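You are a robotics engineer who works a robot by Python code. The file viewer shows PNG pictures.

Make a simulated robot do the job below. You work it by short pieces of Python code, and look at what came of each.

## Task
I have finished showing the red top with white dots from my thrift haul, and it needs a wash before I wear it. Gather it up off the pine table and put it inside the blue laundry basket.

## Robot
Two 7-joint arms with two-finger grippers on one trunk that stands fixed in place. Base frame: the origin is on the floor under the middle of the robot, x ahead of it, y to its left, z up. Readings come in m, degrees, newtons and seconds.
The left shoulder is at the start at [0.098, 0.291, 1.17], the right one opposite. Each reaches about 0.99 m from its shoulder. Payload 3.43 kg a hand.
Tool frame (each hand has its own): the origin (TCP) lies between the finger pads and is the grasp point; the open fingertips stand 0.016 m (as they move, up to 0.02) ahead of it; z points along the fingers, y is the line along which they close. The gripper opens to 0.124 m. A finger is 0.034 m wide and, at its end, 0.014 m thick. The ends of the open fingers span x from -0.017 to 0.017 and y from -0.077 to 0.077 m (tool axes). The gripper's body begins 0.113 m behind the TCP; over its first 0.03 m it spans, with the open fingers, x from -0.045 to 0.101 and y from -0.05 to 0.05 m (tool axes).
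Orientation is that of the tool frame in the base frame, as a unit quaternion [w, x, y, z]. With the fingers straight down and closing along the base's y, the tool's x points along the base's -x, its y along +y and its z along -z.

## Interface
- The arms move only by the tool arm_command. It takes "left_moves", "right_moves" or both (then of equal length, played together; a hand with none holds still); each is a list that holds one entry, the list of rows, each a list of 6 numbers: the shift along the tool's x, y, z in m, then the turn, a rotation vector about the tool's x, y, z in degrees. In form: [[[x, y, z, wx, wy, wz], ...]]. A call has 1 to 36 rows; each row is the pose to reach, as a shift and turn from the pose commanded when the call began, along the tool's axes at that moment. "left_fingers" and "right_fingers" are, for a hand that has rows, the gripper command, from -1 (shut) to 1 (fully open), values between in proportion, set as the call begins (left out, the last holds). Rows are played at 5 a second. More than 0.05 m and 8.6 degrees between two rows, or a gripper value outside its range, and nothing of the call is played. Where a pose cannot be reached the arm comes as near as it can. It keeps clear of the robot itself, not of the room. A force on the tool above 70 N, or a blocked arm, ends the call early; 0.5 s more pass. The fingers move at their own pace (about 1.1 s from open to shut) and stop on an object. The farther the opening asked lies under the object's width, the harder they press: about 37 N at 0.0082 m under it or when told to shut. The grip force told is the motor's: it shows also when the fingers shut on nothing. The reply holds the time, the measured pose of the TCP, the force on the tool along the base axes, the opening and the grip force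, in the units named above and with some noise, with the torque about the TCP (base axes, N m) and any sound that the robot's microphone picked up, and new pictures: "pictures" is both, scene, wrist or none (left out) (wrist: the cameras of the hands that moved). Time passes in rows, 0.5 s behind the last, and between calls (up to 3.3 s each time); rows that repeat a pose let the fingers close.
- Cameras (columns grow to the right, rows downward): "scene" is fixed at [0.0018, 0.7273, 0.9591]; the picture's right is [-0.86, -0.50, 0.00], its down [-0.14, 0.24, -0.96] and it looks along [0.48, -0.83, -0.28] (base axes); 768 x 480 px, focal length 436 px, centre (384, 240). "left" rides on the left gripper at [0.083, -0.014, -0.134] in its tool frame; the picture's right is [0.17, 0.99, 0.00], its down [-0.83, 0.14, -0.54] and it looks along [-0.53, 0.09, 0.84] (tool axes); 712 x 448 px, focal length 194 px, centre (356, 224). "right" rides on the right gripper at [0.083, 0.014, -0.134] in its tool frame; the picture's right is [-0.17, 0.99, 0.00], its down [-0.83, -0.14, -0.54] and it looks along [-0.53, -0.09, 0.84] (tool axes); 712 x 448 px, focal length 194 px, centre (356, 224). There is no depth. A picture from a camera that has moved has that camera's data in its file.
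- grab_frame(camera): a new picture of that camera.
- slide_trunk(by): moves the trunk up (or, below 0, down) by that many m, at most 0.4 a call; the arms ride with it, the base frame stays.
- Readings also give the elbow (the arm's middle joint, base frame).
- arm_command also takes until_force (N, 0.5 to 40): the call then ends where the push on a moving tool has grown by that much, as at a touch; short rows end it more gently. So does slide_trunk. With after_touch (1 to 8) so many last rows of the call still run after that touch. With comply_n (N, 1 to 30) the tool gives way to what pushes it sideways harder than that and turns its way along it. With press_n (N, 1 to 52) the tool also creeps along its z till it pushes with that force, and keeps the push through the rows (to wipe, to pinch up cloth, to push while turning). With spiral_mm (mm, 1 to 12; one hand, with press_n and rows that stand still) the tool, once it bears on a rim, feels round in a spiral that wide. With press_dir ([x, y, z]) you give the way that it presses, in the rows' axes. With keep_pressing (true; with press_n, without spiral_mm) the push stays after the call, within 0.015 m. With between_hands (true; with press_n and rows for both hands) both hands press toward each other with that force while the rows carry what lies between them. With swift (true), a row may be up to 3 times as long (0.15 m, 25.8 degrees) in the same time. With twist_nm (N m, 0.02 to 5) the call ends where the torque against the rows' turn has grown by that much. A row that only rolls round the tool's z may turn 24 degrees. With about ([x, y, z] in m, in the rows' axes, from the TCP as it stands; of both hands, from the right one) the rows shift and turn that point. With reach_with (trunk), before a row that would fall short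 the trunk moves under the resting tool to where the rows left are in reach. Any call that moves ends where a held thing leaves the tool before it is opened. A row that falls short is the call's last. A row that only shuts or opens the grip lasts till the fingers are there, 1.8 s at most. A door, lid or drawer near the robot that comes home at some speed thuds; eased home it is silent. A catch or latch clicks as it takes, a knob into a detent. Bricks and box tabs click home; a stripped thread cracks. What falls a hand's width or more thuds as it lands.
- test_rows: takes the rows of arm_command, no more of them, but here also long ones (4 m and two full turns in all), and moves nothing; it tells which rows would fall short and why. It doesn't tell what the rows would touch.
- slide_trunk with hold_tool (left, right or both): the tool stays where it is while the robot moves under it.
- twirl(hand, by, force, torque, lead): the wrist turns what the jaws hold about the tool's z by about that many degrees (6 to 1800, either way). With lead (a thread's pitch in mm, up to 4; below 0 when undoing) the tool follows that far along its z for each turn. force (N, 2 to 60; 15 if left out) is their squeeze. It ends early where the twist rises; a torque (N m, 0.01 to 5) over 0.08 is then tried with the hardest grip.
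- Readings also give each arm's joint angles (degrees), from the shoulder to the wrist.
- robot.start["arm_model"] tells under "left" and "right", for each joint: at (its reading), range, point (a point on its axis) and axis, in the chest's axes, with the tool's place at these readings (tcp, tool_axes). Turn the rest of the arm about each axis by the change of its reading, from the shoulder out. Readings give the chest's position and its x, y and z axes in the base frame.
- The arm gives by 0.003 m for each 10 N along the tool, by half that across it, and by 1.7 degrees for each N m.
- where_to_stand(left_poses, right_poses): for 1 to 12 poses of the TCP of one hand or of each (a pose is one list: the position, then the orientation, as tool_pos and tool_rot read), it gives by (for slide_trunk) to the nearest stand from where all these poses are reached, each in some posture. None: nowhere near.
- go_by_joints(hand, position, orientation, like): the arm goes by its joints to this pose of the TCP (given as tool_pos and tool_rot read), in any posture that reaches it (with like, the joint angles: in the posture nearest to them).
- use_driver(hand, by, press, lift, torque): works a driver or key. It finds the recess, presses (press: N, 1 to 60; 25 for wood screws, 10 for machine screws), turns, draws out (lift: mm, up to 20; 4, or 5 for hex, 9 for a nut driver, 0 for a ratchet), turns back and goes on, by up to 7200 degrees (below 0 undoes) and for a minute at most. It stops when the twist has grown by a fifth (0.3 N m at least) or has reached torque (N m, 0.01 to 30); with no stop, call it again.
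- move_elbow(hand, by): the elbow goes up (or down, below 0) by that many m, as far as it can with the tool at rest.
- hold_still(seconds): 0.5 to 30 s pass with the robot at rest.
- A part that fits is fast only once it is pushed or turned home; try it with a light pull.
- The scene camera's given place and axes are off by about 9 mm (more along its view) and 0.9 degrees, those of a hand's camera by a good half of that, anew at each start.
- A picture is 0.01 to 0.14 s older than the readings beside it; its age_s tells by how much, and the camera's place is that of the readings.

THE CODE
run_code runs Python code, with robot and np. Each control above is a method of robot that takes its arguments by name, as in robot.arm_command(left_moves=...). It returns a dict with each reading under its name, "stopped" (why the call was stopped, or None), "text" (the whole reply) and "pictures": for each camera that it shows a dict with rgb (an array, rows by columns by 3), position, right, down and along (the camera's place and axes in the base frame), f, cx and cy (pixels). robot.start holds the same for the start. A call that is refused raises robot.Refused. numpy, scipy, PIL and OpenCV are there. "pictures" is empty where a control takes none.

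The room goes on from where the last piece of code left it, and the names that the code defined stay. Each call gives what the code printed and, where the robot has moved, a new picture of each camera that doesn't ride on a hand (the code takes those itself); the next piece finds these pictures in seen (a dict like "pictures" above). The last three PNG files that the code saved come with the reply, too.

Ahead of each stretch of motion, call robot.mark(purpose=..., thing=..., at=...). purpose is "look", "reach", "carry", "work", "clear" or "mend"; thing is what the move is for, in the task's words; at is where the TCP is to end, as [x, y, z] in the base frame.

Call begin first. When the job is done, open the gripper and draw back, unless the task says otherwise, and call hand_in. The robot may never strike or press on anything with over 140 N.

Request:
begin()

```text
The code runs in /workdir/runs/start0.
time: 0.0
left_tool_pos: [0.5671, 0.0504, 1.0087]
left_tool_rot: [-0.001, 0.0, 1.0, 0.0]
left_force: [0.4, -0.2, 0.0]
left_wrist_torque: [0.01, -0.02, 0.0]
left_grip_width: 0.1238
left_gripper_force: 0.1
left_joint angles: [151.3, 7.2, -100.4, 89.1, -83.7, 26.5, 170.9]
left_elbow: [0.4453, 0.3078, 1.3395]
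right_tool_pos: [0.5753, -0.3976, 0.9733]
right_tool_rot: [0.0, 0.0, 1.0, 0.0]
right_force: [1.0, -0.1, 0.8]
right_wrist_torque: [0.01, 0.02, 0.02]
right_grip_width: 0.1239
right_gripper_force: 0.1
right_joint angles: [-4.4, 144.6, 28.3, 104.1, -55.0, 32.1, 146.5]
right_elbow: [0.3236, -0.4988, 1.4036]
trunk travel left (down, up): [-0.321, 0.269]
chest position: [0.0818, -0.0005, 1.1819]
chest axes: [[0.8226, 0.0, -0.5687], [0.0, 1.0, 0.0], [0.5687, 0.0, 0.8226]]
at 0 s; pictures: scene
```

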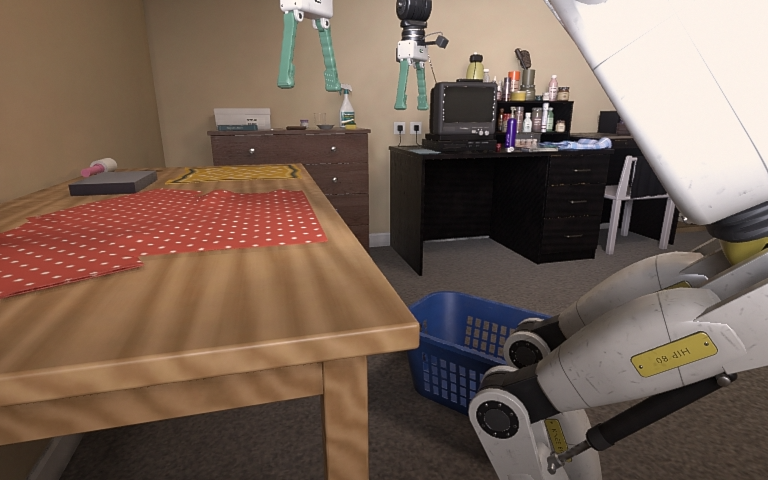

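```python
from PIL import Image
pics={}
for c in ['scene','left','right']:
    r=robot.grab_frame(camera=c)
    p=r['pictures'][c]; pics[c]=p
    print(c,{k:v for k,v in p.items() if k!='rgb'})
    Image.fromarray(p['rgb']).resize((p['rgb'].shape[1]*2,p['rgb'].shape[0]*2),Image.LANCZOS).save(f'{c}0.png')
print(robot.start['arm_model'])
print(robot.start.keys())
```

```text
scene {'position': array([0.0018, 0.7273, 0.9591]), 'right': array([-0.8633, -0.5047,  0.    ]), 'down': array([-0.1425,  0.2437, -0.9593]), 'along': array([ 0.4841, -0.8282, -0.2823]), 'f': 436.4, 'cx': 384.0, 'cy': 240.0, 'age_s': 0.051}
left {'position': array([0.4827, 0.0359, 1.1428]), 'right': array([-1.643e-01,  9.864e-01, -6.000e-04]), 'down': array([0.8304, 0.1387, 0.5396]), 'along': array([ 0.5324,  0.0881, -0.8419]), 'f': 194.1, 'cx': 356.0, 'cy': 224.0, 'age_s': 0.037}
right {'position': array([ 0.4932, -0.3842,  1.1071]), 'right': array([ 1.647e-01,  9.864e-01, -2.000e-04]), 'down': array([ 0.8305, -0.1386,  0.5396]), 'along': array([ 0.5322, -0.0891, -0.8419]), 'f': 194.1, 'cx': 356.0, 'cy': 224.0, 'age_s': 0.038}
{'left': {'at': [151.3, 7.22, -100.4, 89.1, -83.65, 26.51, 170.94], 'range': [[-66.0, 170.0], [-23.0, 147.0], [-147.0, 147.0], [2.0, 144.0], [-84.0, 84.0], [-115.0, 115.0], [-172.0, 172.0]], 'point': [[0.02, 0.216, 0.0], [0.02, 0.291, 0.0], [0.075, 0.3055, 0.1005], [0.2103, 0.308, 0.3355], [0.2874, 0.0448, 0.3732], [0.3574, 0.0504, 0.3342], [0.3886, 0.0504, 0.289]], 'axis': [[0.0, -1.0, 0.0], [-0.8771, 0.0, 0.4803], [-0.4765, -0.1256, -0.8702], [0.8518, 0.179, -0.4923], [-0.473, -0.1409, -0.8697], [-0.1295, 0.9875, -0.0895], [-0.5687, 0.0, 0.8226]], 'slides': [False, False, False, False, False, False, False], 'tcp': [0.4967, 0.0504, 0.1327], 'tool_axes': [[-0.8226, 0.0001, -0.5687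], [0.0001, 1.0, 0.0], [0.5687, 0.0, -0.8226]]}, 'right': {'at': [-4.37, 144.63, 28.27, 104.08, -55.01, 32.07, 146.52], 'range': [[-66.0, 170.0], [-23.0, 147.0], [-147.0, 147.0], [2.0, 144.0], [-84.0, 84.0], [-115.0, 115.0], [-172.0, 172.0]], 'point': [[0.02, -0.2161, 0.0], [0.02, -0.291, 0.0], [0.0272, -0.3578, 0.0939], [0.0728, -0.5013, 0.3195], [0.3173, -0.3746, 0.3471], [0.3853, -0.3981, 0.3114], [0.4166, -0.3981, 0.2661]], 'axis': [[0.0, -1.0, 0.0], [-0.9971, 0.0, 0.0761], [0.0621, -0.5789, 0.8131], [-0.4334, 0.7182, 0.5444], [0.2789, -0.4675, 0.8388], [0.4535, 0.8341, 0.314], [0.5692, 0.0001, -0.8222]], 'slides': [False, False, False, False, False, False, False], 'tcp': [0.5247, -0.3981, 0.1099], 'tool_axes': [[-0.8222, 0.0, -0.5692], [0.0, 1.0, 0.0001], [0.5692, 0.0001, -0.8222]]}}
dict_keys(['stopped', 'text', 'time', 'left_tool_pos', 'left_tool_rot', 'left_force', 'left_wrist_torque', 'left_grip_width', 'left_gripper_force', 'left_joint angles', 'left_elbow', 'right_tool_pos', 'right_tool_rot', 'right_force', 'right_wrist_torque', 'right_grip_width', 'right_gripper_force', 'right_joint angles', 'right_elbow', 'trunk travel left (down, up)', 'chest position', 'chest axes', 'pictures', 'arm_model'])
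at 0 s; pictures: scene0.png, left0.png, right0.png
```

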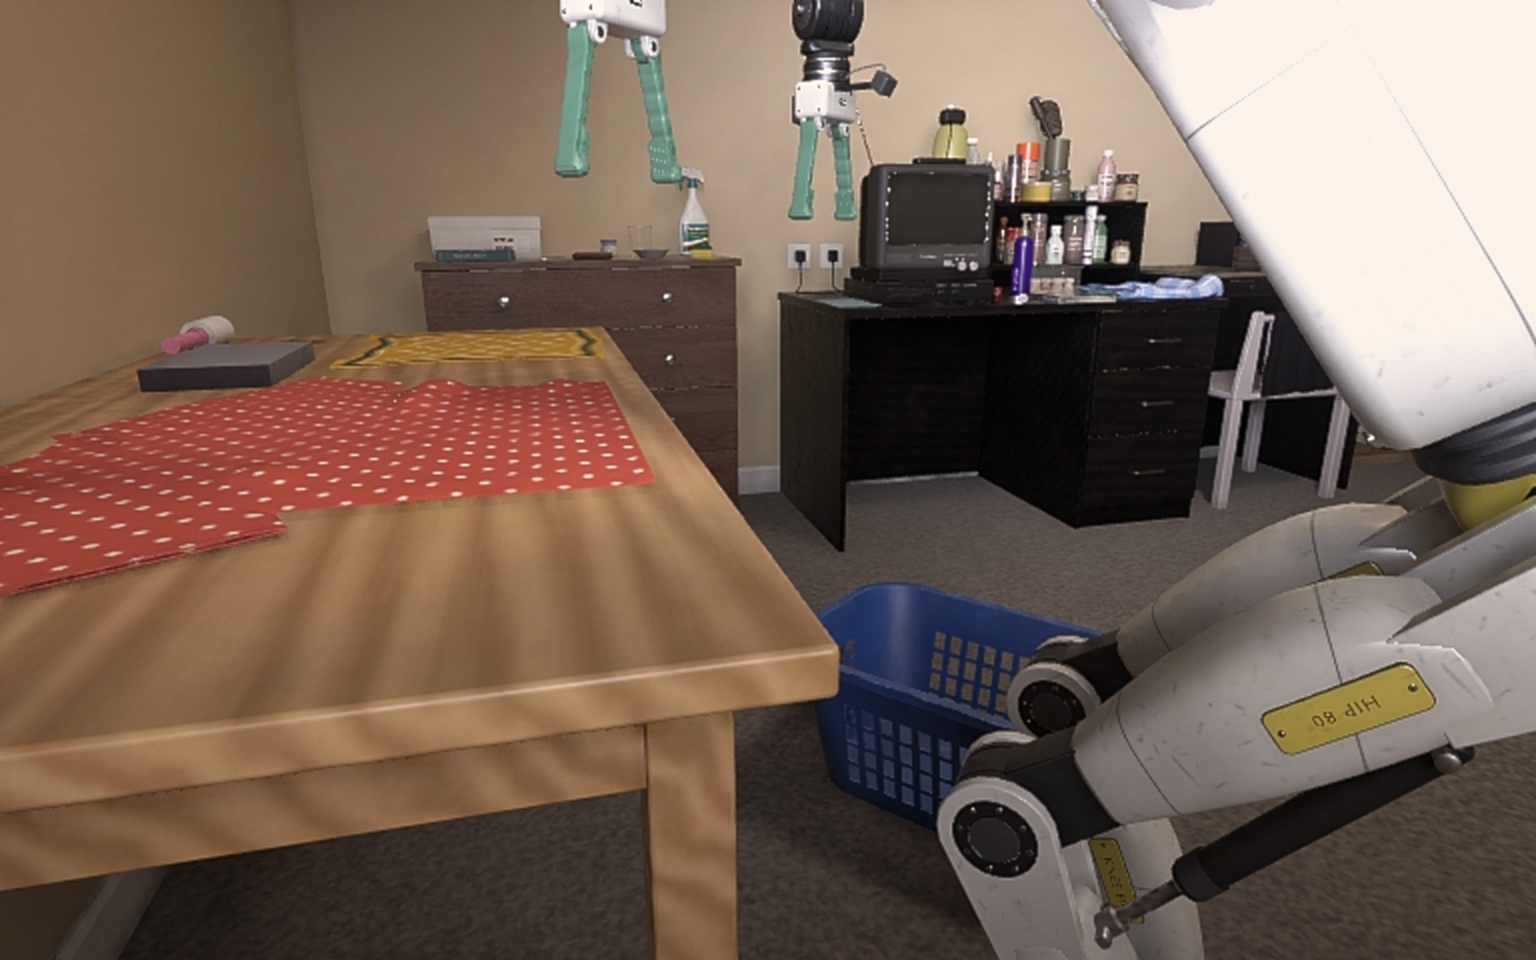

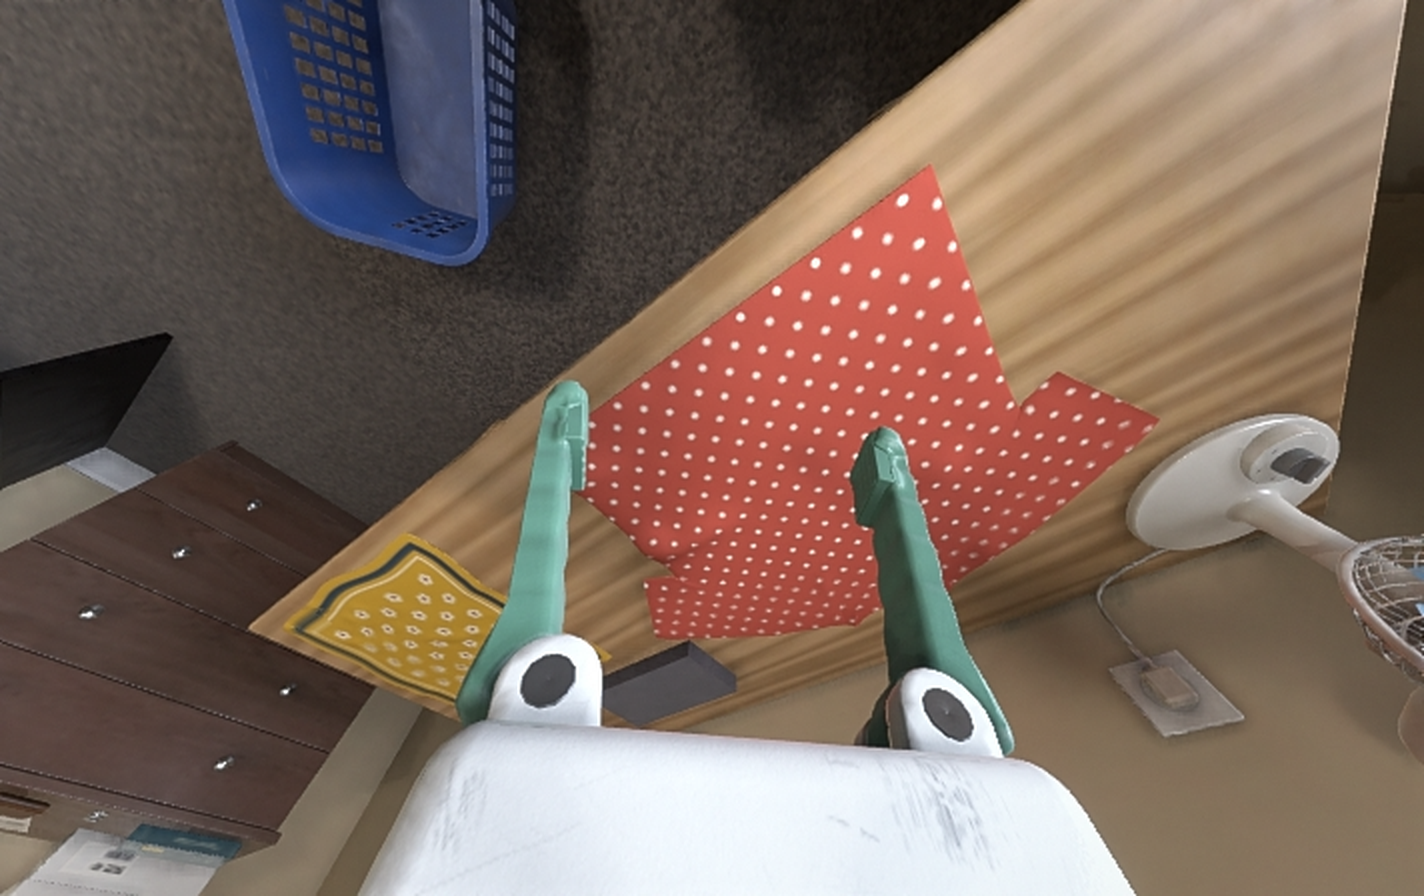

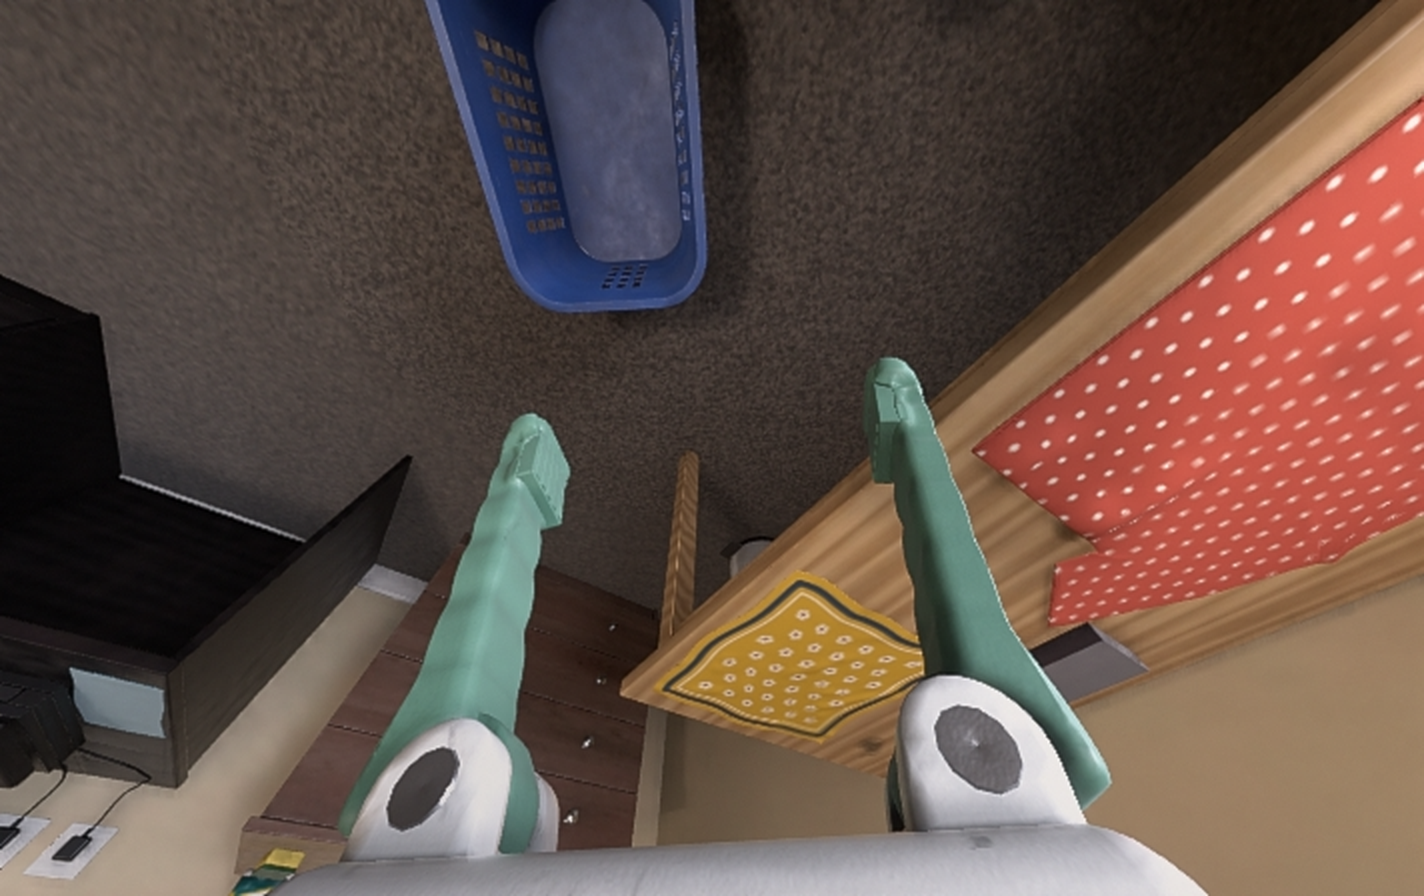

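```python
def ray(p,u,v,s=2):
    u=(u+0.5)/s-0.5; v=(v+0.5)/s-0.5
    d=np.array(p['along'])+np.array(p['right'])*(u-p['cx'])/p['f']+np.array(p['down'])*(v-p['cy'])/p['f']
    return np.array(p['position']),d/np.linalg.norm(d)
def tri(*rs):
    A=np.zeros((3,3));b=np.zeros(3)
    for o,d in rs:
        M=np.eye(3)-np.outer(d,d);A+=M;b+=M@o
    x=np.linalg.solve(A,b)
    return x.round(4),[round(float(np.linalg.norm(np.cross(x-o,d))),4) for o,d in rs]
def onz(r,z):
    o,d=r;return (o+d*(z-o[2])/d[2]).round(4)
def proj(p,X,s=2):
    v=np.array(X)-np.array(p['position']);z=v@p['along']
    return np.array([(p['cx']+p['f']*(v@p['right'])/z+.5)*s-.5,(p['cy']+p['f']*(v@p['down'])/z+.5)*s-.5])
S,L,R=pics['scene'],pics['left'],pics['right']
print('hemA',tri(ray(S,655,483),ray(L,931,165)))
print('hemB',tri(ray(S,605,381),ray(R,973,451)))
print('sleeve',tri(ray(S,288,530),ray(L,1058,372)))
print('tabcorner',tri(ray(S,602,326),ray(L,249,627),ray(R,620,692)))
print('sleeveB',tri(ray(L,645,580),ray(R,1055,565)))
print('yellow',tri(ray(L,408,533),ray(R,802,571)))
for z in [0.74,0.76,0.78]:
    print(z)
    for n,uv in dict(hemA=(931,165),pitA=(1019,405),slA1=(1058,372),slA2=(1160,420),neckA=(945,590),neckB=(860,624),slB2=(655,637),slB1=(645,580),pitB=(675,572),fan=(1130,510),box=(690,642)).items():
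        print(' ',n,onz(ray(L,*uv),z))
    print('  hemB',onz(ray(R,973,451),z),'tab',onz(ray(S,838,648),z),onz(ray(R,620,692),z))
```

```text
hemA (array([0.4252, 0.1985, 0.7607]), [0.0077, 0.0077])
hemB (array([ 0.7618, -0.1472,  0.7602]), [0.0004, 0.0004])
sleeve (array([0.5699, 0.4097, 0.7609]), [0.0034, 0.0034])
tabcorner (array([ 1.2271, -0.6722,  0.7469]), [0.0105, 0.0164, 0.0092])
sleeveB (array([0.9929, 0.0139, 0.742 ]), [0.0013, 0.0013])
yellow (array([ 0.9547, -0.3319,  0.7358]), [0.0009, 0.0009])
0.74
  hemA [0.4284 0.2125 0.74  ]
  pitA [0.6208 0.4157 0.74  ]
  slA1 [0.5772 0.4344 0.74  ]
  slA2 [0.6115 0.5906 0.74  ]
  neckA [0.9423 0.491  0.74  ]
  neckB [1.052  0.3898 0.74  ]
  slB2 [1.1496 0.0424 0.74  ]
  slB1 [0.9975 0.0136 0.74  ]
  pitB [0.971  0.0581 0.74  ]
  fan [0.7419 0.6589 0.74  ]
  box [1.1547 0.1063 0.74  ]
  hemB [ 0.7769 -0.1338  0.74  ] tab [0.1841 0.3413 0.74  ] [ 1.2326 -0.684   0.74  ]
0.76
  hemA [0.4311 0.2037 0.76  ]
  pitA [0.614  0.3969 0.76  ]
  slA1 [0.5725 0.4146 0.76  ]
  slA2 [0.6051 0.5631 0.76  ]
  neckA [0.9195 0.4684 0.76  ]
  neckB [1.0237 0.3722 0.76  ]
  slB2 [1.1165 0.0421 0.76  ]
  slB1 [0.9719 0.0147 0.76  ]
  pitB [0.9468 0.057  0.76  ]
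  fan [0.7291 0.628  0.76  ]
  box [1.1214 0.1028 0.76  ]
  hemB [ 0.7615 -0.1475  0.76  ] tab [0.1674 0.3766 0.76  ] [ 1.1923 -0.6676  0.76  ]
0.78
  hemA [0.4338 0.195  0.78  ]
  pitA [0.6071 0.378  0.78  ]
  slA1 [0.5678 0.3948 0.78  ]
  slA2 [0.5987 0.5356 0.78  ]
  neckA [0.8967 0.4458 0.78  ]
  neckB [0.9954 0.3547 0.78  ]
  slB2 [1.0834 0.0417 0.78  ]
  slB1 [0.9464 0.0158 0.78  ]
  pitB [0.9225 0.0559 0.78  ]
  fan [0.7162 0.597  0.78  ]
  box [1.088  0.0993 0.78  ]
  hemB [ 0.746  -0.1611  0.78  ] tab [0.1508 0.4118 0.78  ] [ 1.152  -0.6513  0.78  ]
at 0 s; pictures: none, as the robot has not moved
```

```python
import cv2
def ortho(p,z,x0,x1,y0,y1,res=0.0015,grid=0.1):
    xs=np.arange(x1,x0,-res);ys=np.arange(y1,y0,-res)
    X,Y=np.meshgrid(xs,ys,indexing='ij')
    V=np.stack([X,Y,np.full_like(X,z)],-1)-np.array(p['position'])
    d=V@np.array(p['along']);d=np.where(d>0.01,d,np.nan)
    u=np.nan_to_num(p['cx']+p['f']*(V@np.array(p['right']))/d,nan=-10);v=np.nan_to_num(p['cy']+p['f']*(V@np.array(p['down']))/d,nan=-10)
    im=cv2.remap(p['rgb'],u.astype('f'),v.astype('f'),cv2.INTER_CUBIC).copy()
    for gx in np.arange(np.ceil(x0/grid)*grid,x1,grid):
        r=int((x1-gx)/res);cv2.line(im,(0,r),(im.shape[1],r),(0,255,255),1);cv2.putText(im,f'x{gx:.2f}',(2,r-2),0,0.45,(255,255,255),1)
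    for gy in np.arange(np.ceil(y0/grid)*grid,y1,grid):
        c=int((y1-gy)/res);cv2.line(im,(c,0),(c,im.shape[0]),(0,255,255),1);cv2.putText(im,f'y{gy:.2f}',(c+2,12),0,0.45,(255,255,255),1)
    return im
Image.fromarray(ortho(L,0.752,0.1,1.4,-0.8,0.9,res=0.0015)).save('o1.png')
def crop(p,u0,v0,u1,v1,k=5):
    return Image.fromarray(p['rgb'][v0:v1,u0:u1]).resize(((u1-u0)*k,(v1-v0)*k),Image.LANCZOS)
crop(S,390,270,600,430,6).save('o2.png')
rows=[]
for z in [0.25,0.30,0.35]:
    rows.append(np.hstack([ortho(c,z,-0.2,0.7,-0.9,-0.2,res=0.0025) for c in (L,R,S)]))
Image.fromarray(np.vstack(rows)).save('o3.png')
```

```text
at 0 s; pictures: o1.png, o2.png, o3.png
```

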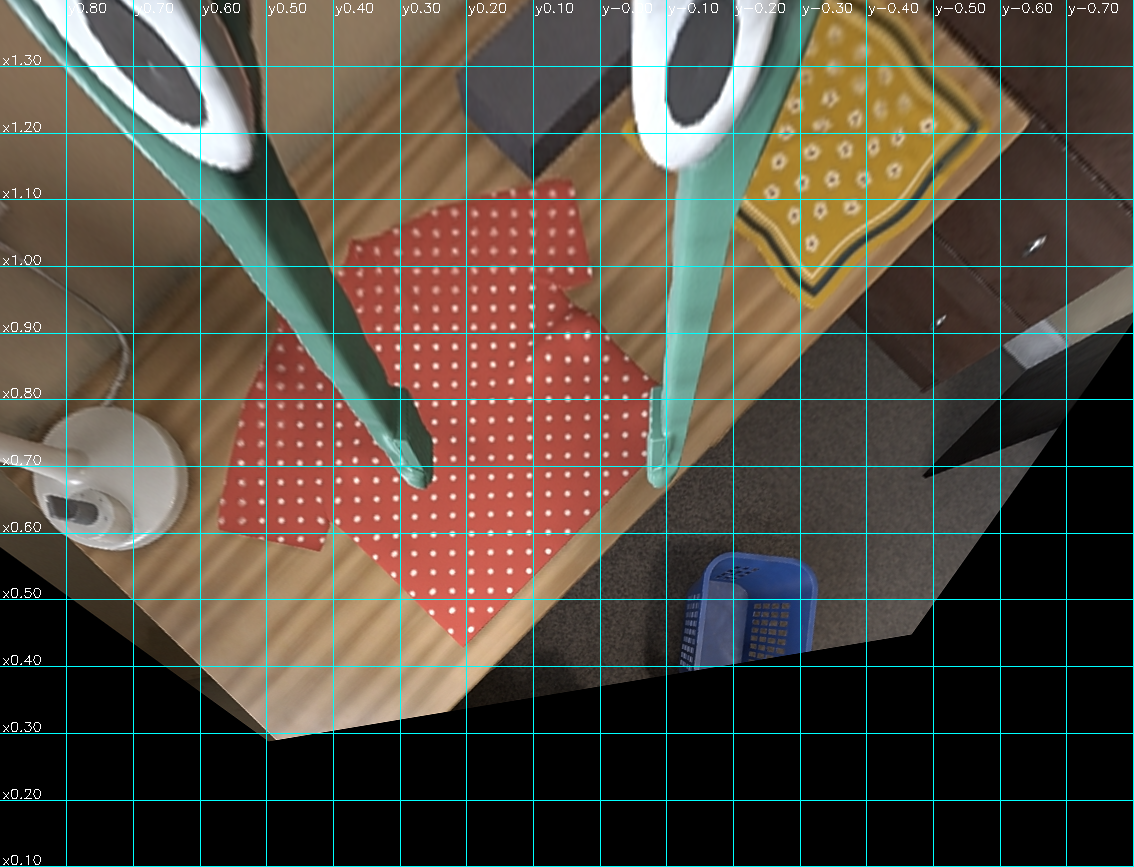

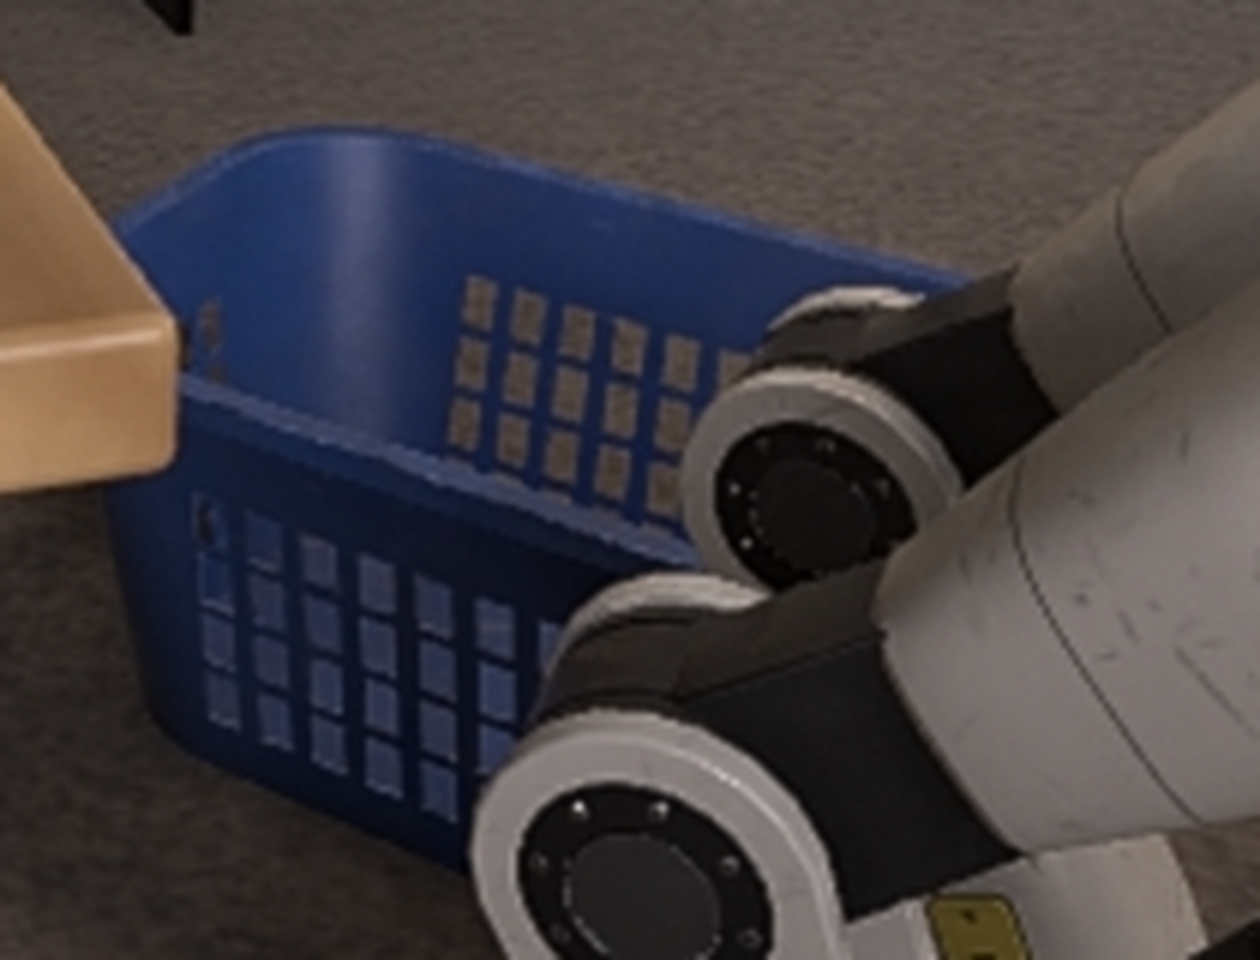

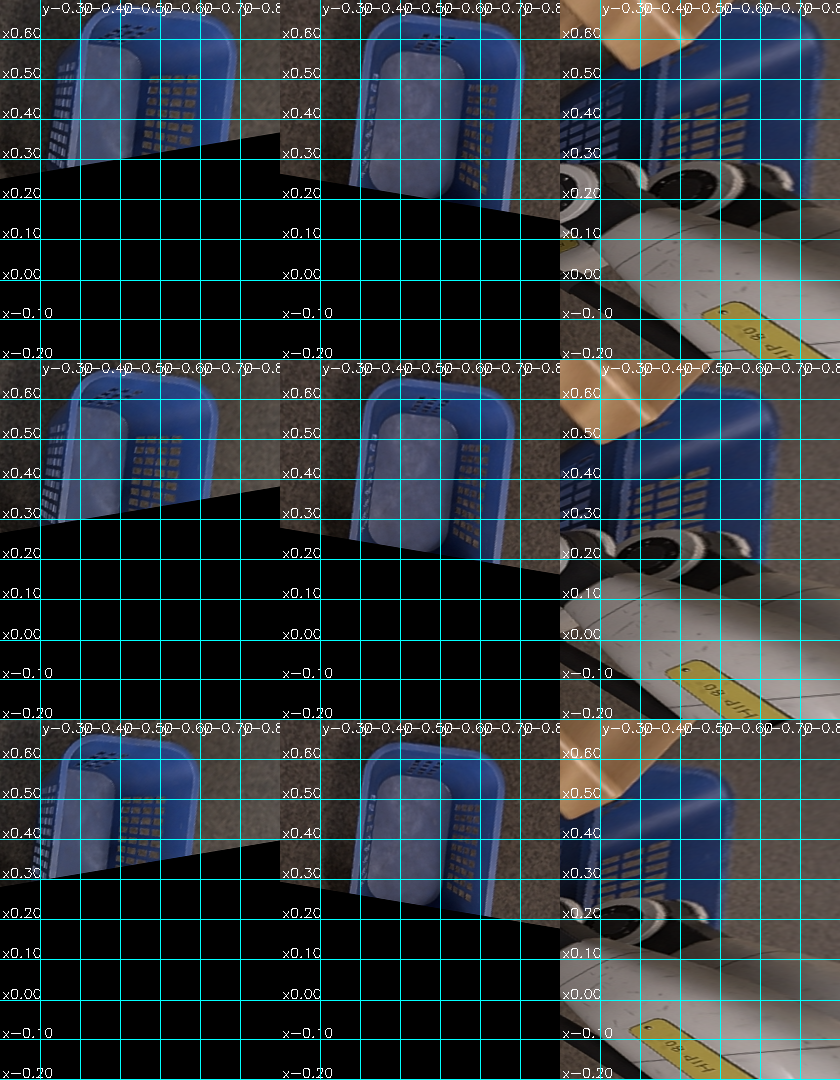

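```python
from scipy.spatial.transform import Rotation as Rot
for uv in [(628,262),(600,-10),(548,130),(676,130),(608,125)]:
    print(uv,onz(ray(R,*uv),0.008))
for uv in [(610,310),(427,2),(693,2),(505,255),(706,250)]:
    print('rim',uv,onz(ray(R,*uv),0.25))
DOWN=Rot.from_quat([0,1,0,0])
def q(r):
    x,y,z,w=r.as_quat();return [float(w),float(x),float(y),float(z)]
def rq(qq): return Rot.from_quat([qq[1],qq[2],qq[3],qq[0]])
def ori(yaw=0,tilt=0,tdir=0):
    # tilt: fingers lean toward azimuth tdir
    a=np.radians(tdir)
    return Rot.from_rotvec(np.radians(tilt)*np.array([np.sin(a),-np.cos(a),0]))*Rot.from_euler('z',yaw,degrees=True)*DOWN
print(ori(0,30,0).apply([0,0,1]))
def wts(hand,*poses):
    try:
        r=robot.where_to_stand(**{hand+'_poses':[list(map(float,p))+q(o) for p,o in poses]})
        return r['text']
    except robot.Refused as e: return 'REF '+str(e)
for P in [(0.79,0.22),(0.74,0.17),(0.70,0.13),(0.66,0.09)]:
    for yaw in (0,45):
        print('R',P,yaw,wts('right',([*P,0.765],ori(yaw))))
    print('L',P,wts('left',([*P,0.765],ori(0))))
for z in (0.3,0.45,0.7):
    print('R basket',z,wts('right',([0.37,-0.58,z],ori(0))))
    for t in (0,45,70):
        print('L basket',z,t,wts('left',([0.40,-0.55,z],ori(-70,t,-70))))
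```

```text
(628, 262) [ 0.5904 -0.621   0.008 ]
(600, -10) [ 0.1243 -0.5412  0.008 ]
(548, 130) [ 0.3058 -0.7208  0.008 ]
(676, 130) [ 0.3523 -0.4425  0.008 ]
(608, 125) [ 0.3194 -0.5877  0.008 ]
rim (610, 310) [ 0.6526 -0.6329  0.25  ]
rim (427, 2) [ 0.1743 -0.7682  0.25  ]
rim (693, 2) [ 0.2404 -0.372   0.25  ]
rim (505, 255) [ 0.5165 -0.8065  0.25  ]
rim (706, 250) [ 0.5735 -0.4108  0.25  ]
[ 0.5        0.        -0.8660254]
R (0.79, 0.22) 0 by: None
R (0.79, 0.22) 45 by: None
L (0.79, 0.22) by: -0.2
R (0.74, 0.17) 0 by: None
R (0.74, 0.17) 45 by: None
L (0.74, 0.17) by: -0.2
R (0.7, 0.13) 0 by: None
R (0.7, 0.13) 45 by: None
L (0.7, 0.13) by: -0.2
R (0.66, 0.09) 0 by: None
R (0.66, 0.09) 45 by: None
L (0.66, 0.09) by: -0.1
R basket 0.3 by: -0.2
L basket 0.3 0 by: None
L basket 0.3 45 by: None
L basket 0.3 70 by: None
R basket 0.45 by: -0.1
L basket 0.45 0 by: None
L basket 0.45 45 by: None
L basket 0.45 70 by: None
R basket 0.7 by: 0.0
L basket 0.7 0 by: None
L basket 0.7 45 by: None
L basket 0.7 70 by: None
at 0 s; pictures: scene
```

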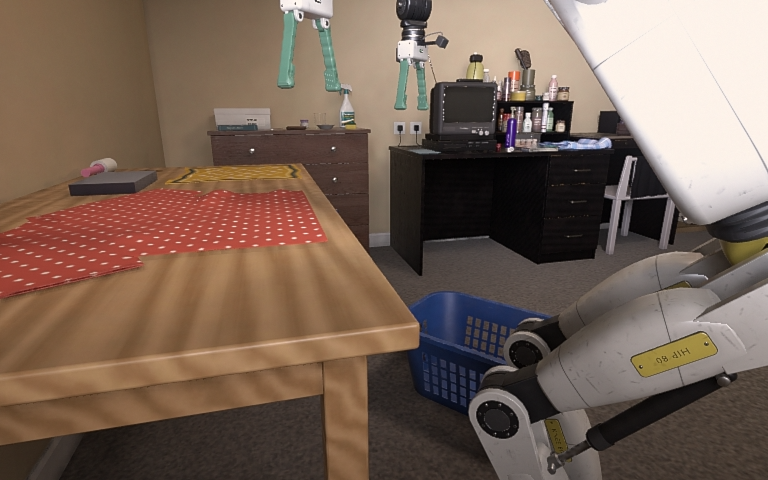

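```python
for P in [(0.78,0.20),(0.74,0.15),(0.70,0.11),(0.67,0.08),(0.70,0.03),(0.64,0.05),(0.72,-0.03)]:
    az=np.degrees(np.arctan2(P[1]+0.29,P[0]-0.1))
    out=[]
    for t in (0,10,20,30,40):
        out.append((t,wts('right',([*P,0.768],ori(az,t,az)))))
    print(P,round(az),out)
```

```text
(0.78, 0.2) 36 [(0, 'by: None'), (10, 'by: None'), (20, 'by: None'), (30, 'by: None'), (40, 'by: None')]
(0.74, 0.15) 35 [(0, 'by: None'), (10, 'by: None'), (20, 'by: None'), (30, 'by: None'), (40, 'by: 0.0')]
(0.7, 0.11) 34 [(0, 'by: None'), (10, 'by: None'), (20, 'by: 0.1'), (30, 'by: 0.1'), (40, 'by: 0.0')]
(0.67, 0.08) 33 [(0, 'by: None'), (10, 'by: 0.1'), (20, 'by: 0.1'), (30, 'by: 0.1'), (40, 'by: 0.1')]
(0.7, 0.03) 28 [(0, 'by: None'), (10, 'by: 0.0'), (20, 'by: 0.0'), (30, 'by: 0.1'), (40, 'by: 0.0')]
(0.64, 0.05) 32 [(0, 'by: 0.1'), (10, 'by: 0.0'), (20, 'by: 0.1'), (30, 'by: 0.1'), (40, 'by: 0.0')]
(0.72, -0.03) 23 [(0, 'by: 0.0'), (10, 'by: -0.2'), (20, 'by: -0.1'), (30, 'by: 0.0'), (40, 'by: 0.0')]
at 0 s; pictures: scene
```

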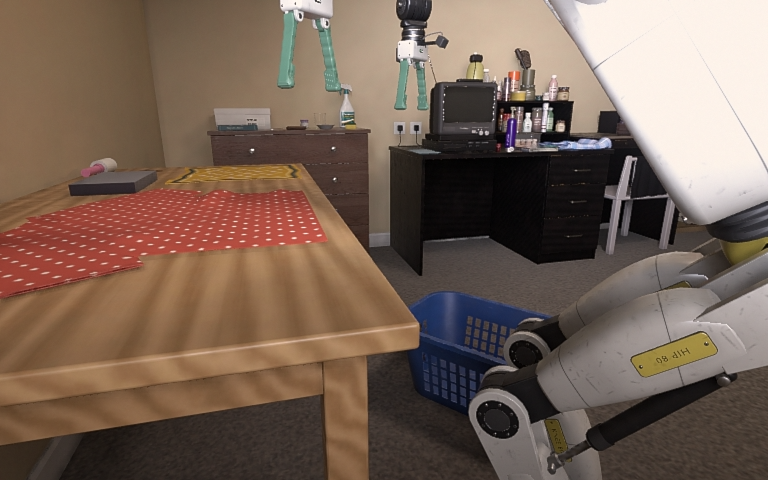

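```python
from scipy.spatial.transform import Slerp
cmd={h:(np.array(robot.start[h+'_tool_pos'],float),DOWN) for h in ('left','right')}
def row(h,p,o):
    p0,o0=cmd[h]
    return [float(a) for a in np.r_[o0.inv().apply(np.array(p)-p0),(o0.inv()*o).as_rotvec(degrees=True)]]
def test(**kw):
    try:
        r=robot.test_rows(**{h+'_moves':[[row(h,p,o) for p,o in v]] for h,v in kw.items()})
        return r['text']
    except robot.Refused as e: return 'REF '+str(e)
LP=([0.45,0.42,1.10],ori(0))
print(test(left=[LP]))
for P,t in [((0.70,0.03),10),((0.70,0.03),15),((0.70,0.06),15),((0.70,0.06),20),((0.70,0.08),20),((0.70,0.08),25),((0.70,0.11),25),((0.70,0.11),30),((0.74,0.15),40)]:
    az=np.degrees(np.arctan2(P[1]+0.29,P[0]-0.1))
    o=ori(az,t,az)
    print(P,t,test(left=[LP,LP,LP],right=[([0.62,-0.2,0.92],ori(az/2,t/2,az)),([*P,0.82],o),([*P,0.76],o)]))
```

```text
left hand would fall short: row 1 (row 1: joint 1, 5 at its end (1 is at the shoulder); short by 0.149 m and 0.0 degrees; another posture of the arm reaches the last pose; with reach_with the robot looks for a place from which the rows are in reach)
(0.7, 0.03) 10 left hand would fall short: row 1, 2, 3 (row 1: joint 1, 5 at its end (1 is at the shoulder); short by 0.149 m and 0.0 degrees; another posture of the arm reaches the last pose; with reach_with the robot looks for a place from which the rows are in reach)
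right hand would fall short: row 1, 2, 3 (row 1: joint 2, 5 at its end (1 is at the shoulder); short by 0.041 m and 3.0 degrees; another posture of the arm reaches the last pose; with reach_with the robot looks for a place from which the rows are in reach)
(0.7, 0.03) 15 left hand would fall short: row 1, 2, 3 (row 1: joint 1, 5 at its end (1 is at the shoulder); short by 0.149 m and 0.0 degrees; another posture of the arm reaches the last pose; with reach_with the robot looks for a place from which the rows are in reach)
right hand would fall short: row 1, 2, 3 (row 1: joint 2, 5 at its end (1 is at the shoulder); short by 0.025 m and 2.0 degrees; another posture of the arm reaches the last pose; with reach_with the robot looks for a place from which the rows are in reach)
(0.7, 0.06) 15 left hand would fall short: row 1, 2, 3 (row 1: joint 1, 5 at its end (1 is at the shoulder); short by 0.149 m and 0.0 degrees; another posture of the arm reaches the last pose; with reach_with the robot looks for a place from which the rows are in reach)
right hand would fall short: row 1, 2, 3 (row 1: joint 2, 5 at its end (1 is at the shoulder); short by 0.025 m and 2.0 degrees; another posture of the arm reaches the last pose; with reach_with the robot looks for a place from which the rows are in reach)
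(0.7, 0.06) 20 left hand would fall short: row 1, 2, 3 (row 1: joint 1, 5 at its end (1 is at the shoulder); short by 0.149 m and 0.0 degrees; another posture of the arm reaches the last pose; with reach_with the robot looks for a place from which the rows are in reach)
right hand would fall short: row 1, 2, 3 (row 1: joint 2, 5 at its end (1 is at the shoulder); short by 0.009 m and 1.0 degrees; another posture of the arm reaches the last pose; with reach_with the robot looks for a place from which the rows are in reach)
(0.7, 0.08) 20 left hand would fall short: row 1, 2, 3 (row 1: joint 1, 5 at its end (1 is at the shoulder); short by 0.149 m and 0.0 degrees; another posture of the arm reaches the last pose; with reach_with the robot looks for a place from which the rows are in reach)
right hand would fall short: row 1, 2, 3 (row 1: joint 2, 5 at its end (1 is at the shoulder); short by 0.005 m and 0.0 degrees; another posture of the arm reaches the last pose; with reach_with the robot looks for a place from which the rows are in reach)
(0.7, 0.08) 25 left hand would fall short: row 1, 2, 3 (row 1: joint 1, 5 at its end (1 is at the shoulder); short by 0.149 m and 0.0 degrees; another posture of the arm reaches the last pose; with reach_with the robot looks for a place from which the rows are in reach)
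right hand would fall short: row 2, 3 (row 2: joint 2, 5 at its end (1 is at the shoulder); short by 0.296 m and 19.0 degrees; the last pose is in reach with the trunk moved by 0.05 m; with reach_with the robot looks for a place from which the rows are in reach)
(0.7, 0.11) 25 left hand would fall short: row 1, 2, 3 (row 1: joint 1, 5 at its end (1 is at the shoulder); short by 0.149 m and 0.0 degrees; another posture of the arm reaches the last pose; with reach_with the robot looks for a place from which the rows are in reach)
right hand would fall short: row 2, 3 (row 2: joint 2, 5 at its end (1 is at the shoulder); short by 0.323 m and 20.0 degrees; the last pose is in reach with the trunk moved by 0.05 m; with reach_with the robot looks for a place from which the rows are in reach)
(0.7, 0.11) 30 left hand would fall short: row 1, 2, 3 (row 1: joint 1, 5 at its end (1 is at the shoulder); short by 0.149 m and 0.0 degrees; another posture of the arm reaches the last pose; with reach_with the robot looks for a place from which the rows are in reach)
right hand would fall short: row 2, 3 (row 2: joint 2 at its end (1 is at the shoulder); short by 0.307 m and 20.0 degrees; the last pose is in reach with the trunk moved by 0.05 m; with reach_with the robot looks for a place from which the rows are in reach)
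(0.74, 0.15) 40 left hand would fall short: row 1, 2, 3 (row 1: joint 1, 5 at its end (1 is at the shoulder); short by 0.149 m and 0.0 degrees; another posture of the arm reaches the last pose; with reach_with the robot looks for a place from which the rows are in reach)
right hand would fall short: row 2, 3 (row 2: joint 2 at its end (1 is at the shoulder); short by 0.324 m and 22.0 degrees; another posture of the arm reaches the last pose; with reach_with the robot looks for a place from which the rows are in reach)
at 0 s; pictures: scene
```

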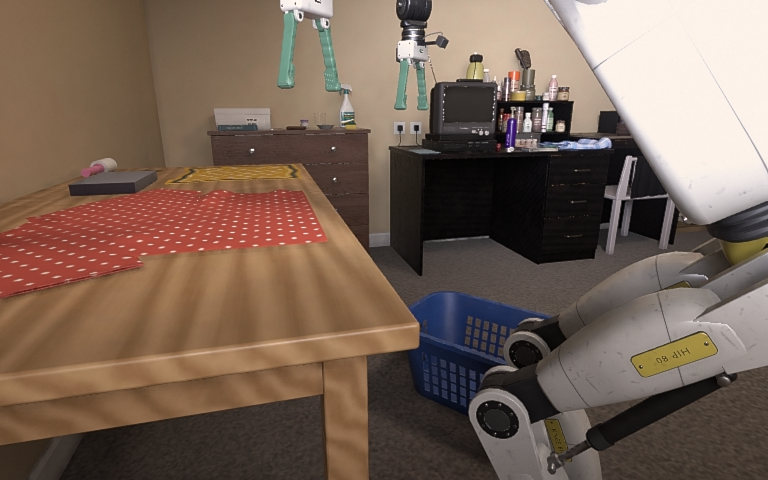

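```python
from scipy.optimize import least_squares
AM=robot.start['arm_model']
CH=[np.array(robot.start['chest position']),np.array(robot.start['chest axes']).T]
def rodr(a,t):
    K=np.array([[0,-a[2],a[1]],[a[2],0,-a[0]],[-a[1],a[0],0]])
    return np.eye(3)+np.sin(t)*K+(1-np.cos(t))*K@K
MM={h:{k:np.array(v,float) for k,v in AM[h].items()} for h in AM}
for h in MM: MM[h]['axis']/=np.linalg.norm(MM[h]['axis'],axis=1)[:,None]
def fk(h,j,ch=None):
    ch=ch or CH
    m=MM[h];Rm=ch[1].copy();t=ch[0].copy();pts=[]
    for i in range(7):
        pts.append(Rm@m['point'][i]+t)
        Ri=rodr(m['axis'][i],np.radians(j[i]-m['at'][i]))
        t=t+Rm@(m['point'][i]-Ri@m['point'][i]);Rm=Rm@Ri
    return Rm@m['tcp']+t,Rm@m['tool_axes'].T,np.array(pts)
for h in MM:
    p,Rm,pts=fk(h,MM[h]['at']);print(p.round(3),Rm.round(2),pts.round(3))
def ik(h,p,o,j0,w=1e-4,margin=2,ch=None):
    m=MM[h];Ro=o.as_matrix();lo=m['range'][:,0]+margin;hi=m['range'][:,1]-margin
    def f(j):
        pp,Rm,_=fk(h,j,ch)
        return np.r_[pp-p,0.2*Rot.from_matrix(Rm@Ro.T).as_rotvec(),w*np.radians(j-j0)]
    s=least_squares(f,np.clip(j0,lo+1e-3,hi-1e-3),bounds=(lo,hi),max_nfev=80,x_scale=50)
    return s.x,np.linalg.norm(s.fun[:6])
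rng=np.random.default_rng(0)
def sols(h,p,o,n=25,ch=None):
    m=MM[h];out=[]
    for i in range(n):
        j,e=ik(h,np.array(p),o,rng.uniform(m['range'][:,0],m['range'][:,1]),ch=ch)
        out.append((e,j))
    return sorted(out,key=lambda a:a[0])
np.set_printoptions(suppress=True,linewidth=150)
for P,t in [((0.70,0.03),15),((0.70,0.08),25)]:
    az=np.degrees(np.arctan2(P[1]+0.29,P[0]-0.1))
    print(P,t)
    for e,j in sols('right',[*P,0.765],ori(az,t,az))[:14]:
        print(round(e,4),j.round(0),fk('right',j)[2][3].round(2))
```

```text
[0.566 0.05  1.009] [[-1.  0.  0.]
 [ 0.  1.  0.]
 [ 0. -0. -1.]] [[0.098 0.216 1.171]
 [0.098 0.29  1.171]
 [0.201 0.305 1.222]
 [0.446 0.308 1.338]
 [0.53  0.044 1.325]
 [0.566 0.05  1.254]
 [0.566 0.05  1.199]]
[ 0.576 -0.399  0.974] [[-1.  0.  0.]
 [ 0.  1.  0.]
 [-0.  0. -1.]] [[ 0.098 -0.217  1.171]
 [ 0.098 -0.292  1.171]
 [ 0.158 -0.358  1.244]
 [ 0.323 -0.502  1.403]
 [ 0.54  -0.375  1.287]
 [ 0.576 -0.399  1.219]
 [ 0.576 -0.399  1.164]]
(0.7, 0.03) 15
0.0 [ 74. -19. -29.  68.  33. -96. -26.] [ 0.35 -0.15  0.91]
0.0 [103.  -5. -59.  50. -82. -42. 103.] [ 0.46 -0.23  1.04]
0.0 [102.  -5. -59.  50. -82. -43. 102.] [ 0.46 -0.23  1.04]
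0.0 [110.  -3. -77.  53. -77. -26. 111.] [ 0.47 -0.24  1.08]
0.0 [ 126.   -5. -114.   61.  -57.    3.  132.] [ 0.48 -0.23  1.17]
0.0 [102.  -5. -59.  50. -82. -43. 102.] [ 0.46 -0.23  1.04]
0.0 [102.  -5. -59.  50. -82. -43. 102.] [ 0.46 -0.23  1.04]
0.0 [102.  -5. -59.  50. -82. -43. 102.] [ 0.46 -0.23  1.04]
0.0 [ 126.   -5. -113.   61.  -58.    2.  131.] [ 0.48 -0.23  1.16]
0.0432 [ 116.  -21.  136.    4.   68.   40. -116.] [ 0.46 -0.17  1.09]
0.0432 [ 116.  -21.  136.    4.   68.   40. -116.] [ 0.46 -0.17  1.09]
0.0912 [ 146.  -20. -145.   84.  -33.    1. -170.] [ 0.44 -0.14  1.28]
0.0912 [ 146.  -20. -145.   84.  -33.    1. -170.] [ 0.44 -0.14  1.28]
0.1479 [-64. 145.  78. 102. -33. -16. 116.] [ 0.43 -0.49  1.11]
(0.7, 0.08) 25
0.0 [ 98.  -4. -63.  61. -71. -45.  99.] [ 0.45 -0.24  1.02]
0.0 [ 68. -21. -28.  73.  22. -86. -20.] [ 0.32 -0.14  0.89]
0.0 [109.  -2. -83.  63. -65. -29. 112.] [ 0.47 -0.25  1.07]
0.0 [109.  -2. -84.  63. -65. -28. 113.] [ 0.47 -0.25  1.07]
0.0 [114.  -2. -92.  64. -61. -22. 118.] [ 0.47 -0.25  1.1 ]
0.0 [113.  -2. -92.  64. -62. -23. 118.] [ 0.47 -0.25  1.09]
0.0 [105.  -2. -76.  62. -68. -35. 108.] [ 0.46 -0.25  1.05]
0.0 [106.  -2. -78.  62. -67. -33. 109.] [ 0.46 -0.25  1.06]
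0.0 [103.  -3. -71.  61. -69. -38. 105.] [ 0.46 -0.24  1.04]
0.0 [113.  -2. -91.  64. -62. -23. 117.] [ 0.47 -0.25  1.09]
0.0 [ 90.  -7. -44.  60. -71. -61.  85.] [ 0.42 -0.22  0.97]
0.0684 [ 114.  -21.  142.    4.   62.   36. -128.] [ 0.45 -0.17  1.08]
0.1529 [124. -21. 145.  54.  65. -12. 170.] [ 0.46 -0.17  1.14]
0.1529 [124. -21. 145.  54.  65. -12. 170.] [ 0.46 -0.17  1.14]
at 0 s; pictures: none, as the robot has not moved
```

```python
j0=MM['right']['at']
P=(0.70,0.08);az=32;oG=ori(az,22,az)
for pre in ([0.68,0.065,0.84],[0.62,-0.15,0.95]):
  for like in ([113,-2,-92,64,-62,-23,118],[130,0,-120,70,-50,5,135]):
    j1,e=ik('right',np.array(pre),oG,np.array(like,float))
    print(j1.round(),e)
    for s in np.linspace(0,1,7):
        p,Rm,pts=fk('right',j0+(j1-j0)*s);print('  ',p.round(2),Rm[:,2].round(2),pts[3].round(2))
for p,o in [([0.55,0.35,1.05],ori(0)),([0.55,0.35,1.05],ori(30)),([0.55,0.38,1.10],ori(30,15,30)),([0.55,0.38,1.10],ori(30,20,0)),([0.55,0.38,1.12],ori(20,25,-20)),([0.5,0.38,1.12],ori(20,25,-20))]:
    print(p,test(left=[(p,o)]))
print(tri(ray(L,1290,450),(np.array([0.66,0.76,0]),np.array([0,0,1.]))))
for uv in [(1345,560),(1400,540),(1420,680)]:
    o_,d_=ray(L,*uv);print([ (o_+d_*(y-o_[1])/d_[1]).round(2) for y in (0.55,0.65,0.75)])
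```

```text
[116.  -0. -80.  70. -78. -25. 122.] 1.1677366137387024e-07
   [ 0.58 -0.4   0.97] [ 0.  0. -1.] [ 0.32 -0.5   1.4 ]
   [ 0.56 -0.61  0.99] [ 0.25  0.03 -0.97] [ 0.19 -0.62  1.35]
   [ 0.51 -0.67  0.88] [ 0.33  0.15 -0.93] [ 0.13 -0.67  1.21]
   [ 0.55 -0.55  0.74] [ 0.31  0.35 -0.89] [ 0.17 -0.65  1.06]
   [ 0.62 -0.33  0.69] [ 0.19  0.49 -0.85] [ 0.3  -0.56  0.98]
   [ 0.67 -0.1   0.74] [ 0.12  0.43 -0.9 ] [ 0.42 -0.42  1.01]
   [0.68 0.07 0.84] [ 0.32  0.2  -0.93] [ 0.48 -0.26  1.12]
[ 136.   -3. -114.   77.  -54.   -0.  141.] 5.359485131364352e-07
   [ 0.58 -0.4   0.97] [ 0.  0. -1.] [ 0.32 -0.5   1.4 ]
   [ 0.54 -0.6   0.98] [ 0.24  0.11 -0.97] [ 0.18 -0.62  1.35]
   [ 0.51 -0.62  0.86] [ 0.35  0.32 -0.88] [ 0.12 -0.68  1.2 ]
   [ 0.57 -0.45  0.74] [ 0.31  0.57 -0.76] [ 0.19 -0.65  1.06]
   [ 0.63 -0.2   0.74] [ 0.13  0.69 -0.71] [ 0.34 -0.55  1.01]
   [ 0.64 -0.01  0.78] [ 0.04  0.54 -0.84] [ 0.46 -0.4   1.09]
   [0.68 0.06 0.84] [ 0.32  0.2  -0.93] [ 0.48 -0.24  1.23]
[131.  33. -83. 110. -82.  -7. 134.] 6.545318417823671e-08
   [ 0.58 -0.4   0.97] [ 0.  0. -1.] [ 0.32 -0.5   1.4 ]
   [ 0.53 -0.56  1.01] [ 0.19  0.01 -0.98] [ 0.19 -0.6   1.38]
   [ 0.49 -0.61  0.95] [ 0.28  0.14 -0.95] [ 0.12 -0.66  1.28]
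   [ 0.51 -0.53  0.88] [ 0.29  0.33 -0.9 ] [ 0.13 -0.68  1.16]
   [ 0.56 -0.39  0.86] [ 0.24  0.46 -0.86] [ 0.23 -0.65  1.09]
   [ 0.6  -0.24  0.89] [ 0.2   0.42 -0.88] [ 0.35 -0.58  1.11]
   [ 0.62 -0.15  0.95] [ 0.32  0.2  -0.93] [ 0.44 -0.48  1.21]
[ 152.   31. -113.  112.  -58.    1.  140.] 1.5550317474495765e-07
   [ 0.58 -0.4   0.97] [ 0.  0. -1.] [ 0.32 -0.5   1.4 ]
   [ 0.53 -0.57  1.01] [ 0.21  0.05 -0.98] [ 0.18 -0.6   1.38]
   [ 0.5  -0.59  0.94] [ 0.33  0.24 -0.91] [ 0.11 -0.66  1.28]
   [ 0.53 -0.48  0.87] [ 0.35  0.47 -0.81] [ 0.14 -0.68  1.16]
   [ 0.58 -0.31  0.87] [ 0.25  0.61 -0.75] [ 0.26 -0.64  1.11]
   [ 0.6  -0.17  0.91] [ 0.17  0.52 -0.84] [ 0.37 -0.56  1.18]
   [ 0.62 -0.15  0.95] [ 0.32  0.2  -0.93] [ 0.41 -0.46  1.32]
[0.55, 0.35, 1.05] every row is in reach
[0.55, 0.35, 1.05] left hand would fall short: row 1 (row 1: joint 5, 7 at its end (1 is at the shoulder); short by 0.281 m and 28.0 degrees; the last pose is in reach with the trunk moved by -0.1 m; with reach_with the robot looks for a place from which the rows are in reach)
[0.55, 0.38, 1.1] left hand would fall short: row 1 (row 1: joint 5, 7 at its end (1 is at the shoulder); short by 0.317 m and 32.0 degrees; the last pose is in reach with the trunk moved by 0.05 m; with reach_with the robot looks for a place from which the rows are in reach)
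[0.55, 0.38, 1.1] left hand would fall short: row 1 (row 1: joint 5, 7 at its end (1 is at the shoulder); short by 0.329 m and 35.0 degrees; another posture of the arm reaches the last pose; with reach_with the robot looks for a place from which the rows are in reach)
[0.55, 0.38, 1.12] left hand would fall short: row 1 (row 1: joint 5, 7 at its end (1 is at the shoulder); short by 0.323 m and 30.0 degrees; another posture of the arm reaches the last pose; with reach_with the robot looks for a place from which the rows are in reach)
[0.5, 0.38, 1.12] left hand would fall short: row 1 (row 1: joint 5, 7 at its end (1 is at the shoulder); short by 0.336 m and 31.0 degrees; the last pose is in reach with the trunk moved by -0.05 m; with reach_with the robot looks for a place from which the rows are in reach)
(array([0.6398, 0.7638, 0.7475]), [0.0205, 0.0205])
[array([0.63, 0.55, 0.94]), array([0.66, 0.65, 0.9 ]), array([0.69, 0.75, 0.86])]
[array([0.6 , 0.55, 0.95]), array([0.63, 0.65, 0.91]), array([0.65, 0.75, 0.87])]
[array([0.67, 0.55, 1.01]), array([0.71, 0.65, 0.98]), array([0.75, 0.75, 0.95])]
at 0 s; pictures: scene
```

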